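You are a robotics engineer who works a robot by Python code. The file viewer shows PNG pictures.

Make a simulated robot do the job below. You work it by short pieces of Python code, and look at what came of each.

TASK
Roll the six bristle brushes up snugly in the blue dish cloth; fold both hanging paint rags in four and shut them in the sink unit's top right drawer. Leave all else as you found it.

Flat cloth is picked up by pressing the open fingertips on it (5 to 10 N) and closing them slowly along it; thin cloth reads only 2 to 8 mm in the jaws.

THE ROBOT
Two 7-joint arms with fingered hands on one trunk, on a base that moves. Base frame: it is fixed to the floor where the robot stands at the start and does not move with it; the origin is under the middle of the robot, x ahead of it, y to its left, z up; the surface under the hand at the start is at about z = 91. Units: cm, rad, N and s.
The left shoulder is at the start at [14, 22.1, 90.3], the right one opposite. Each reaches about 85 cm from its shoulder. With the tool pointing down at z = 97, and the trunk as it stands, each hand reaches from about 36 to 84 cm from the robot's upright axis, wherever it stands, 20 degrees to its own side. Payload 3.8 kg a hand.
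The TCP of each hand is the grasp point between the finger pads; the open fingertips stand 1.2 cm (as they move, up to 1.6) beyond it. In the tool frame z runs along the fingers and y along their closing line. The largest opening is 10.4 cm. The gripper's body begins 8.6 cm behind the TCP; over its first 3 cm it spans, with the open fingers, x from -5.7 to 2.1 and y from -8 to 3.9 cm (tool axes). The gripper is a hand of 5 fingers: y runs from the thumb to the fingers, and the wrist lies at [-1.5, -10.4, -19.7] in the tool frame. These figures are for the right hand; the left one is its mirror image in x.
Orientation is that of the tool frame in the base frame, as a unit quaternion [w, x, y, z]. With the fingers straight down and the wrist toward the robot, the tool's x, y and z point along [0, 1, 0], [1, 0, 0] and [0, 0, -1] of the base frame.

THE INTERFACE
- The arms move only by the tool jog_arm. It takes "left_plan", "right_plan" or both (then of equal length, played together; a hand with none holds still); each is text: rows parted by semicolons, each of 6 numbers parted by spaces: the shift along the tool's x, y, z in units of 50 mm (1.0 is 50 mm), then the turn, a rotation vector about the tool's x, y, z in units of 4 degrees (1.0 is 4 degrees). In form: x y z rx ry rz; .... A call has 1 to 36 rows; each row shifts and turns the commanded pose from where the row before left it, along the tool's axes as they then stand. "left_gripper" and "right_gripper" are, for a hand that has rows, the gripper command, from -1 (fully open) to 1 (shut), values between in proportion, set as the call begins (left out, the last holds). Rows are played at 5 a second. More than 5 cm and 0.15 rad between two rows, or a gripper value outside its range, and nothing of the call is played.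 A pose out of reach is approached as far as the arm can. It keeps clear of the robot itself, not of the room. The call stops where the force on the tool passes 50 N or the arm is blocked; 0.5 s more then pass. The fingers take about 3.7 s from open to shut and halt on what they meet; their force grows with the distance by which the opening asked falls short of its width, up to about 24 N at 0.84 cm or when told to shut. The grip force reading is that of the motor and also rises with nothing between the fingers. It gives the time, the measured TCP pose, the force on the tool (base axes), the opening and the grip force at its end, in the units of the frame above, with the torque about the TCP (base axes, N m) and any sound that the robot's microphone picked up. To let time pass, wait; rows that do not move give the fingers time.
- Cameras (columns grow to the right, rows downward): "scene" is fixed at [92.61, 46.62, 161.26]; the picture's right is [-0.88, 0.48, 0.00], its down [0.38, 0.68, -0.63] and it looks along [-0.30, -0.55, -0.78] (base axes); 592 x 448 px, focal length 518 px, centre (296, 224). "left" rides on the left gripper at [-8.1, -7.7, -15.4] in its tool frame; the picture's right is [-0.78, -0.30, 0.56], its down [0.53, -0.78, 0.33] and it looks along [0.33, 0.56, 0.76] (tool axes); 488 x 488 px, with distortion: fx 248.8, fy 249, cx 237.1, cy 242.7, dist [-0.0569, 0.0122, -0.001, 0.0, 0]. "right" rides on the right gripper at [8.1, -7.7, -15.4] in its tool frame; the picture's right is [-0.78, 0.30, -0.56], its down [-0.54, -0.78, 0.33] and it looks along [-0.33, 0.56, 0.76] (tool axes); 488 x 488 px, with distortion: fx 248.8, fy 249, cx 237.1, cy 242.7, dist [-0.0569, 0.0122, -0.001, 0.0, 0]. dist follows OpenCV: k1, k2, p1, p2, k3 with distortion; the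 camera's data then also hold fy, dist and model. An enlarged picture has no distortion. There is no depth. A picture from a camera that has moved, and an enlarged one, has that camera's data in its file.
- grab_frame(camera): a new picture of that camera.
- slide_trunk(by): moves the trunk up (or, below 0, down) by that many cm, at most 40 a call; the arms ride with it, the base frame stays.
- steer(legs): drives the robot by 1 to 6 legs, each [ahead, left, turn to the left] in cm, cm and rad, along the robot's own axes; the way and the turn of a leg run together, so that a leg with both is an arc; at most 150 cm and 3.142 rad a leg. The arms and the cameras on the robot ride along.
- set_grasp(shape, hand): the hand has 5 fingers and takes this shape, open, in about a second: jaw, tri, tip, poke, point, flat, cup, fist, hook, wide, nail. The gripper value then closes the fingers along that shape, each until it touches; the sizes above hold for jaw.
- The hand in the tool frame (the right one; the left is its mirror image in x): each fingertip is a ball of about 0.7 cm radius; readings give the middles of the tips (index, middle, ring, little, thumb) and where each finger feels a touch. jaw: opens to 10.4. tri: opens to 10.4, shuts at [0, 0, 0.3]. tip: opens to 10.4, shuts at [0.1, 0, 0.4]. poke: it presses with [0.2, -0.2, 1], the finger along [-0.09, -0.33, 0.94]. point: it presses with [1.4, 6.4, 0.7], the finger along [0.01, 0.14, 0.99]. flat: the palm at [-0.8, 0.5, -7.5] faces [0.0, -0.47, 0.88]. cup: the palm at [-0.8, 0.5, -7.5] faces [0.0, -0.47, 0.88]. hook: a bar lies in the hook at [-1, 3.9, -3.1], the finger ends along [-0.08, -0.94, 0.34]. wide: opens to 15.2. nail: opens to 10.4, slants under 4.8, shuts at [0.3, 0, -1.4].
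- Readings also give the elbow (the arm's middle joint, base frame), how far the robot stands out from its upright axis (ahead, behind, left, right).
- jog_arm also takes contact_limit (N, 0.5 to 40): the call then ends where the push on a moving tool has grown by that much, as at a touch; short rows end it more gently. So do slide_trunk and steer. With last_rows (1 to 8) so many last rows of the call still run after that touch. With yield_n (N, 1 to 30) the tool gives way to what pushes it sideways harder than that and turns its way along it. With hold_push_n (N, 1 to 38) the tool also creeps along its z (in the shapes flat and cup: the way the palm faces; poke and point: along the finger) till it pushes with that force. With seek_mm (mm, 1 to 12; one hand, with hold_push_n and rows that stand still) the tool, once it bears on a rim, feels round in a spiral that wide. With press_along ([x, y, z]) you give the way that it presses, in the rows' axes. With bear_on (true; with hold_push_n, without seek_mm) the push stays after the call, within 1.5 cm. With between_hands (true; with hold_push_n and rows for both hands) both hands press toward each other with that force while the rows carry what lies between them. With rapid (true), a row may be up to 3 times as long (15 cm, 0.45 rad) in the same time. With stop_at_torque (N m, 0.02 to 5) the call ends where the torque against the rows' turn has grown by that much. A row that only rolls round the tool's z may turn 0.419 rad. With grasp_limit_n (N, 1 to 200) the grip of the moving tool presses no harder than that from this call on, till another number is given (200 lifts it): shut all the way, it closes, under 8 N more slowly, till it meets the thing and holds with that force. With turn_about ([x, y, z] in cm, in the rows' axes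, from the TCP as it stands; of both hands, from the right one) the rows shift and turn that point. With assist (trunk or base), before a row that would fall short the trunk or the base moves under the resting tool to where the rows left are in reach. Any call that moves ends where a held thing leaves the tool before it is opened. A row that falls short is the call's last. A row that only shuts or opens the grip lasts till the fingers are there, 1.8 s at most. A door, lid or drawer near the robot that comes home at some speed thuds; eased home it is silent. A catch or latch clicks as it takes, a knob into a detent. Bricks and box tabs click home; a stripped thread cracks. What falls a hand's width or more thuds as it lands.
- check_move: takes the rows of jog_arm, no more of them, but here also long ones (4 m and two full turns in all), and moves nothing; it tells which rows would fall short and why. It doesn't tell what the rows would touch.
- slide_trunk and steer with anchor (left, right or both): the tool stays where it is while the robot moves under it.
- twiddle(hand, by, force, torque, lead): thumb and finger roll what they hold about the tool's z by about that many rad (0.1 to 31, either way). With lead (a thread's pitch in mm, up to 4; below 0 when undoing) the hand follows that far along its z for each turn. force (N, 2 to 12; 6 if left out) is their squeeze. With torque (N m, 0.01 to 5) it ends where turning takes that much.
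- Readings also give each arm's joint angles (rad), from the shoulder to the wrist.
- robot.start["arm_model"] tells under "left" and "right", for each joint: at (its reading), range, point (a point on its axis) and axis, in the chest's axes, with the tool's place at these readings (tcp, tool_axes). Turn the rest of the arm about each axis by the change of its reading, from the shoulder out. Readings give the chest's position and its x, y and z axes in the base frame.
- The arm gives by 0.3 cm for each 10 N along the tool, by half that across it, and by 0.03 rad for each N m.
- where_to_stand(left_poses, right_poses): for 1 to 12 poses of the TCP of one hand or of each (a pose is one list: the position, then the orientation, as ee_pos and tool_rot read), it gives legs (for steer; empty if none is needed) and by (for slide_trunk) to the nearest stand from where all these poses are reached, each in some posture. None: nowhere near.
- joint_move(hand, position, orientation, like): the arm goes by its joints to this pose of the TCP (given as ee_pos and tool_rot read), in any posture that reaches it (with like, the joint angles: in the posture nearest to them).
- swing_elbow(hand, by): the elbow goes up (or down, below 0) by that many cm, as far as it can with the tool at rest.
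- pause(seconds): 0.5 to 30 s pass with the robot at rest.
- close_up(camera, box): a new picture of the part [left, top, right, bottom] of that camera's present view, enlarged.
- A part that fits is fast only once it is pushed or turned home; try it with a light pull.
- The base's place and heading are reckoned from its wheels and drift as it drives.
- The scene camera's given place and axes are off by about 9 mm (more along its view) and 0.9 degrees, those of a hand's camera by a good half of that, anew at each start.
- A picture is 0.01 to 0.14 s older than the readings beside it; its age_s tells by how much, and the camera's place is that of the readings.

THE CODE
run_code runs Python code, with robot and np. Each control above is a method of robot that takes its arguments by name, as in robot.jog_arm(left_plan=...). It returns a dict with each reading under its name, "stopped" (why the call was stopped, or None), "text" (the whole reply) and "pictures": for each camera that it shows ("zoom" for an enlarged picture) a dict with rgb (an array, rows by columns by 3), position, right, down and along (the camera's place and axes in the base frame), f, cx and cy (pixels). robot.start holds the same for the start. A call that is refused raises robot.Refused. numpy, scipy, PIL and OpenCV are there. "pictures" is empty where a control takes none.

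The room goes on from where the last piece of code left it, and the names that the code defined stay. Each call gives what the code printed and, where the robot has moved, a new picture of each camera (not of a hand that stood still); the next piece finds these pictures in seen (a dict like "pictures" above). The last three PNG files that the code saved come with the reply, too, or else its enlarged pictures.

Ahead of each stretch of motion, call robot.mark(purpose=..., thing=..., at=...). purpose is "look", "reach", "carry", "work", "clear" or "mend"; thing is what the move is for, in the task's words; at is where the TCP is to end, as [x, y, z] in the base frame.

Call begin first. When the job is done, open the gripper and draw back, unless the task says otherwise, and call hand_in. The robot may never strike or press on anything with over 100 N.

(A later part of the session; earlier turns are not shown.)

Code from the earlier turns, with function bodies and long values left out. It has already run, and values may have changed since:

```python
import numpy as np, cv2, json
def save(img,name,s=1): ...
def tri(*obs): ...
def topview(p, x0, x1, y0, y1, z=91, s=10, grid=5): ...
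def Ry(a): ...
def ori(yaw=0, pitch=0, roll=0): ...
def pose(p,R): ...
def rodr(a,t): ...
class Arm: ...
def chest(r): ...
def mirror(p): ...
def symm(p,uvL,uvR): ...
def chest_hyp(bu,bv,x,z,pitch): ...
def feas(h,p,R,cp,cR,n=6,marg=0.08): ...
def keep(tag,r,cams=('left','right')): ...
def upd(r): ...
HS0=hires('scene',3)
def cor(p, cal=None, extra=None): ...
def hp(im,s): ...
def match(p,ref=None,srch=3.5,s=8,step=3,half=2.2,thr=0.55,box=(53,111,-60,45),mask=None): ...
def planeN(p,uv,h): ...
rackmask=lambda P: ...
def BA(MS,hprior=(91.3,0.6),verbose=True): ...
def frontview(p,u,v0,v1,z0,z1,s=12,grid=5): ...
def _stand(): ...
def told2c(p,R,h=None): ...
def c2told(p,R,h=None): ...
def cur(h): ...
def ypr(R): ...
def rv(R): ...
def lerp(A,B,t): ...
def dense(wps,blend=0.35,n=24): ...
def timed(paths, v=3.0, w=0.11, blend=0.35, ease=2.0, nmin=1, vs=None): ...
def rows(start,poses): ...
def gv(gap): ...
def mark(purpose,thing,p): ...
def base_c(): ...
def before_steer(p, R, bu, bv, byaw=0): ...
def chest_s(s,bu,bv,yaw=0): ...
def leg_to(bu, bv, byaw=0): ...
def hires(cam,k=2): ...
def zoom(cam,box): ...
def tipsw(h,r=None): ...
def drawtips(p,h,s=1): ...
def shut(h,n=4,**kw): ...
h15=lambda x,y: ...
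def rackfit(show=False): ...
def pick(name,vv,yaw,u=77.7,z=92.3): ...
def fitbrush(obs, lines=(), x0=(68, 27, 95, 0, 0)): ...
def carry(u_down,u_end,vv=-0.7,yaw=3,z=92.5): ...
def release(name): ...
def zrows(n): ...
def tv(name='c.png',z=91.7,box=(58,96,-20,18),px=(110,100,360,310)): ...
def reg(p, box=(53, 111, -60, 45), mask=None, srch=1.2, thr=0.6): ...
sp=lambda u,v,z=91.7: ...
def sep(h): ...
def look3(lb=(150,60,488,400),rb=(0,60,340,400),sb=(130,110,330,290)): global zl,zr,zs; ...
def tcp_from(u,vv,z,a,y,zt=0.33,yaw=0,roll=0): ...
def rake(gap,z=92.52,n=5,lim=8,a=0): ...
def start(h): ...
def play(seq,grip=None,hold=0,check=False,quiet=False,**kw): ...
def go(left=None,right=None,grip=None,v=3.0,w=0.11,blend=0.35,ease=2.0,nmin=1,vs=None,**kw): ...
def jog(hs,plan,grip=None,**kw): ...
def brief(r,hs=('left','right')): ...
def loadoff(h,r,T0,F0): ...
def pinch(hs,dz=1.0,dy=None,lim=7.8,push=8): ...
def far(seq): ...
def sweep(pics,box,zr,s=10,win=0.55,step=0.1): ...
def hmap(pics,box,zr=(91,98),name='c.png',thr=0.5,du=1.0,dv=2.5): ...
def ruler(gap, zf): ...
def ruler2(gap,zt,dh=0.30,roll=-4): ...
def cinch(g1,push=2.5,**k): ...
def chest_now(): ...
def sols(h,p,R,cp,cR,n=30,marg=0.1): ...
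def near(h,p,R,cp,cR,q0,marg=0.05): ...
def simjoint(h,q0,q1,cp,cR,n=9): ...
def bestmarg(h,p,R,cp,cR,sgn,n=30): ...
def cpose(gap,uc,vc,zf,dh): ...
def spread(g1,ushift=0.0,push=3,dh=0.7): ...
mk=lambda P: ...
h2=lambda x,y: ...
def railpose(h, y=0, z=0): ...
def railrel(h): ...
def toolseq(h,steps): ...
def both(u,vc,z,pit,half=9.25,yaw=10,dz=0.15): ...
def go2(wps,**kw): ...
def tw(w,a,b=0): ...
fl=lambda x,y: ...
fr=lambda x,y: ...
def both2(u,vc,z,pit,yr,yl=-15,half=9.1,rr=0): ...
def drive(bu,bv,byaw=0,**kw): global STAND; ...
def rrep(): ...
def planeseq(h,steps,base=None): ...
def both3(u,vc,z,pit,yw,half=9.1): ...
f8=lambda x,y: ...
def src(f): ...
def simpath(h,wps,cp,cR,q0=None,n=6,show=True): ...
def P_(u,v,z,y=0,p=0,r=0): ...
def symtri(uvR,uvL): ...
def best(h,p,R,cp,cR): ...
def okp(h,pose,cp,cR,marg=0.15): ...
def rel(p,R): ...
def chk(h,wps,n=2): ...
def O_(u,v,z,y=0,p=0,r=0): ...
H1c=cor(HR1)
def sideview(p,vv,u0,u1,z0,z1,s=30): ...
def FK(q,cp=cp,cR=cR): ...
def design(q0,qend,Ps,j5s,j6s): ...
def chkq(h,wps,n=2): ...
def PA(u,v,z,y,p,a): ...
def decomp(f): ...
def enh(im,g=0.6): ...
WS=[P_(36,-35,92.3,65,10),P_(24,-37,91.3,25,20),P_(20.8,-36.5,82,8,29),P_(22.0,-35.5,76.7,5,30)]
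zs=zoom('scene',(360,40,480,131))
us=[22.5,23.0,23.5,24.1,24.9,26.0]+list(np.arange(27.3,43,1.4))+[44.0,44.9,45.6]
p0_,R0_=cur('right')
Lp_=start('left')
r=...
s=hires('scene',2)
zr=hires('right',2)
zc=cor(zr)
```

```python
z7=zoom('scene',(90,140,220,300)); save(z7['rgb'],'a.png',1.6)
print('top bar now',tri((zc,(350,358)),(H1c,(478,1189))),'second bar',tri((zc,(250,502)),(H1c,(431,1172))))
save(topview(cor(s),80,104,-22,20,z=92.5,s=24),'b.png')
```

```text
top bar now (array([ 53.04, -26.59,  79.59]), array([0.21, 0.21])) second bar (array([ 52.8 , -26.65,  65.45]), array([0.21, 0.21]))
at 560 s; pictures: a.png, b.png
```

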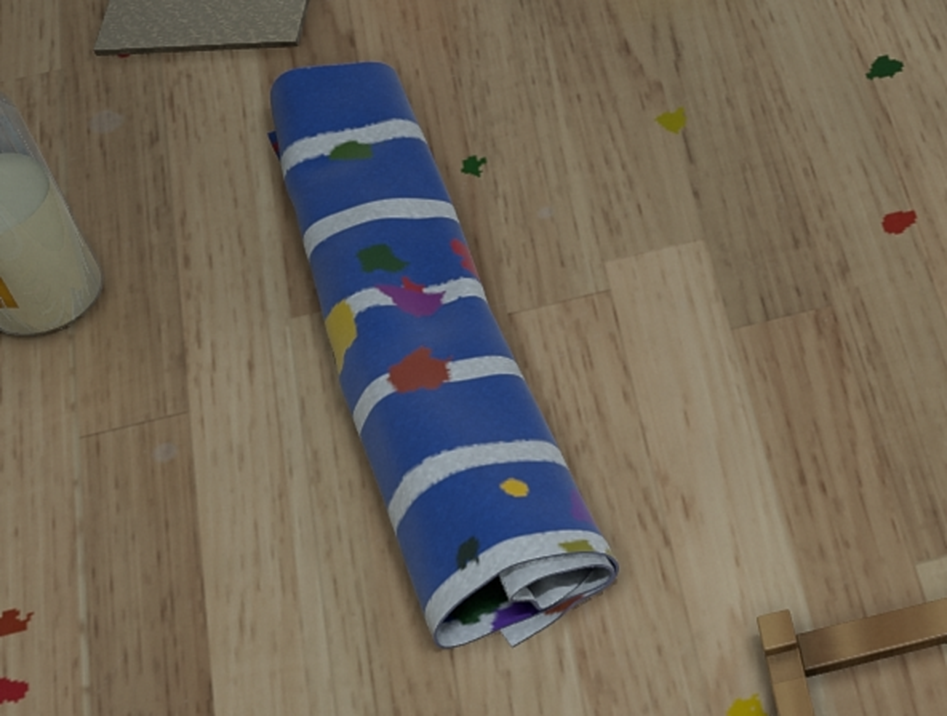

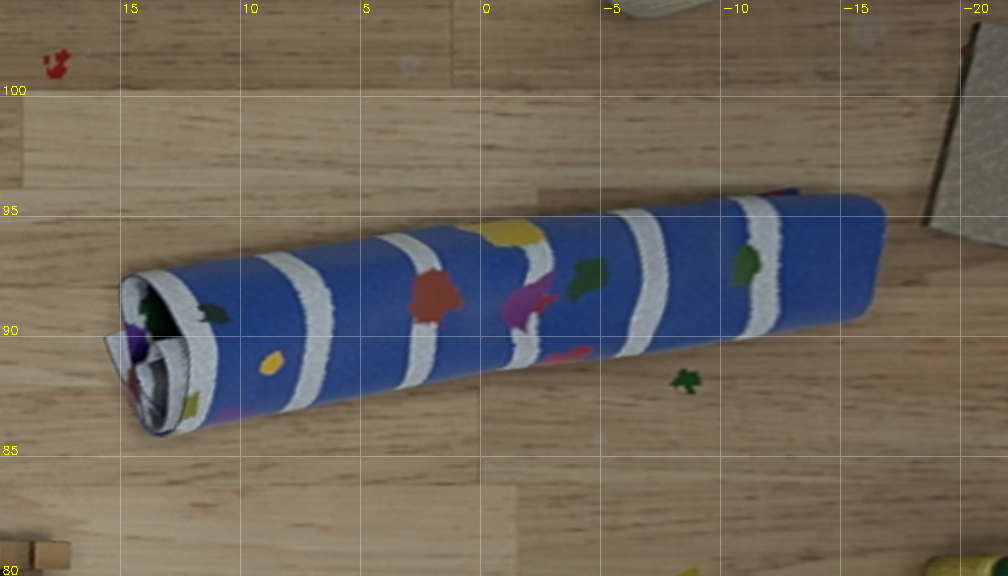

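Request:
hand_in()

```text
Handed in.
```

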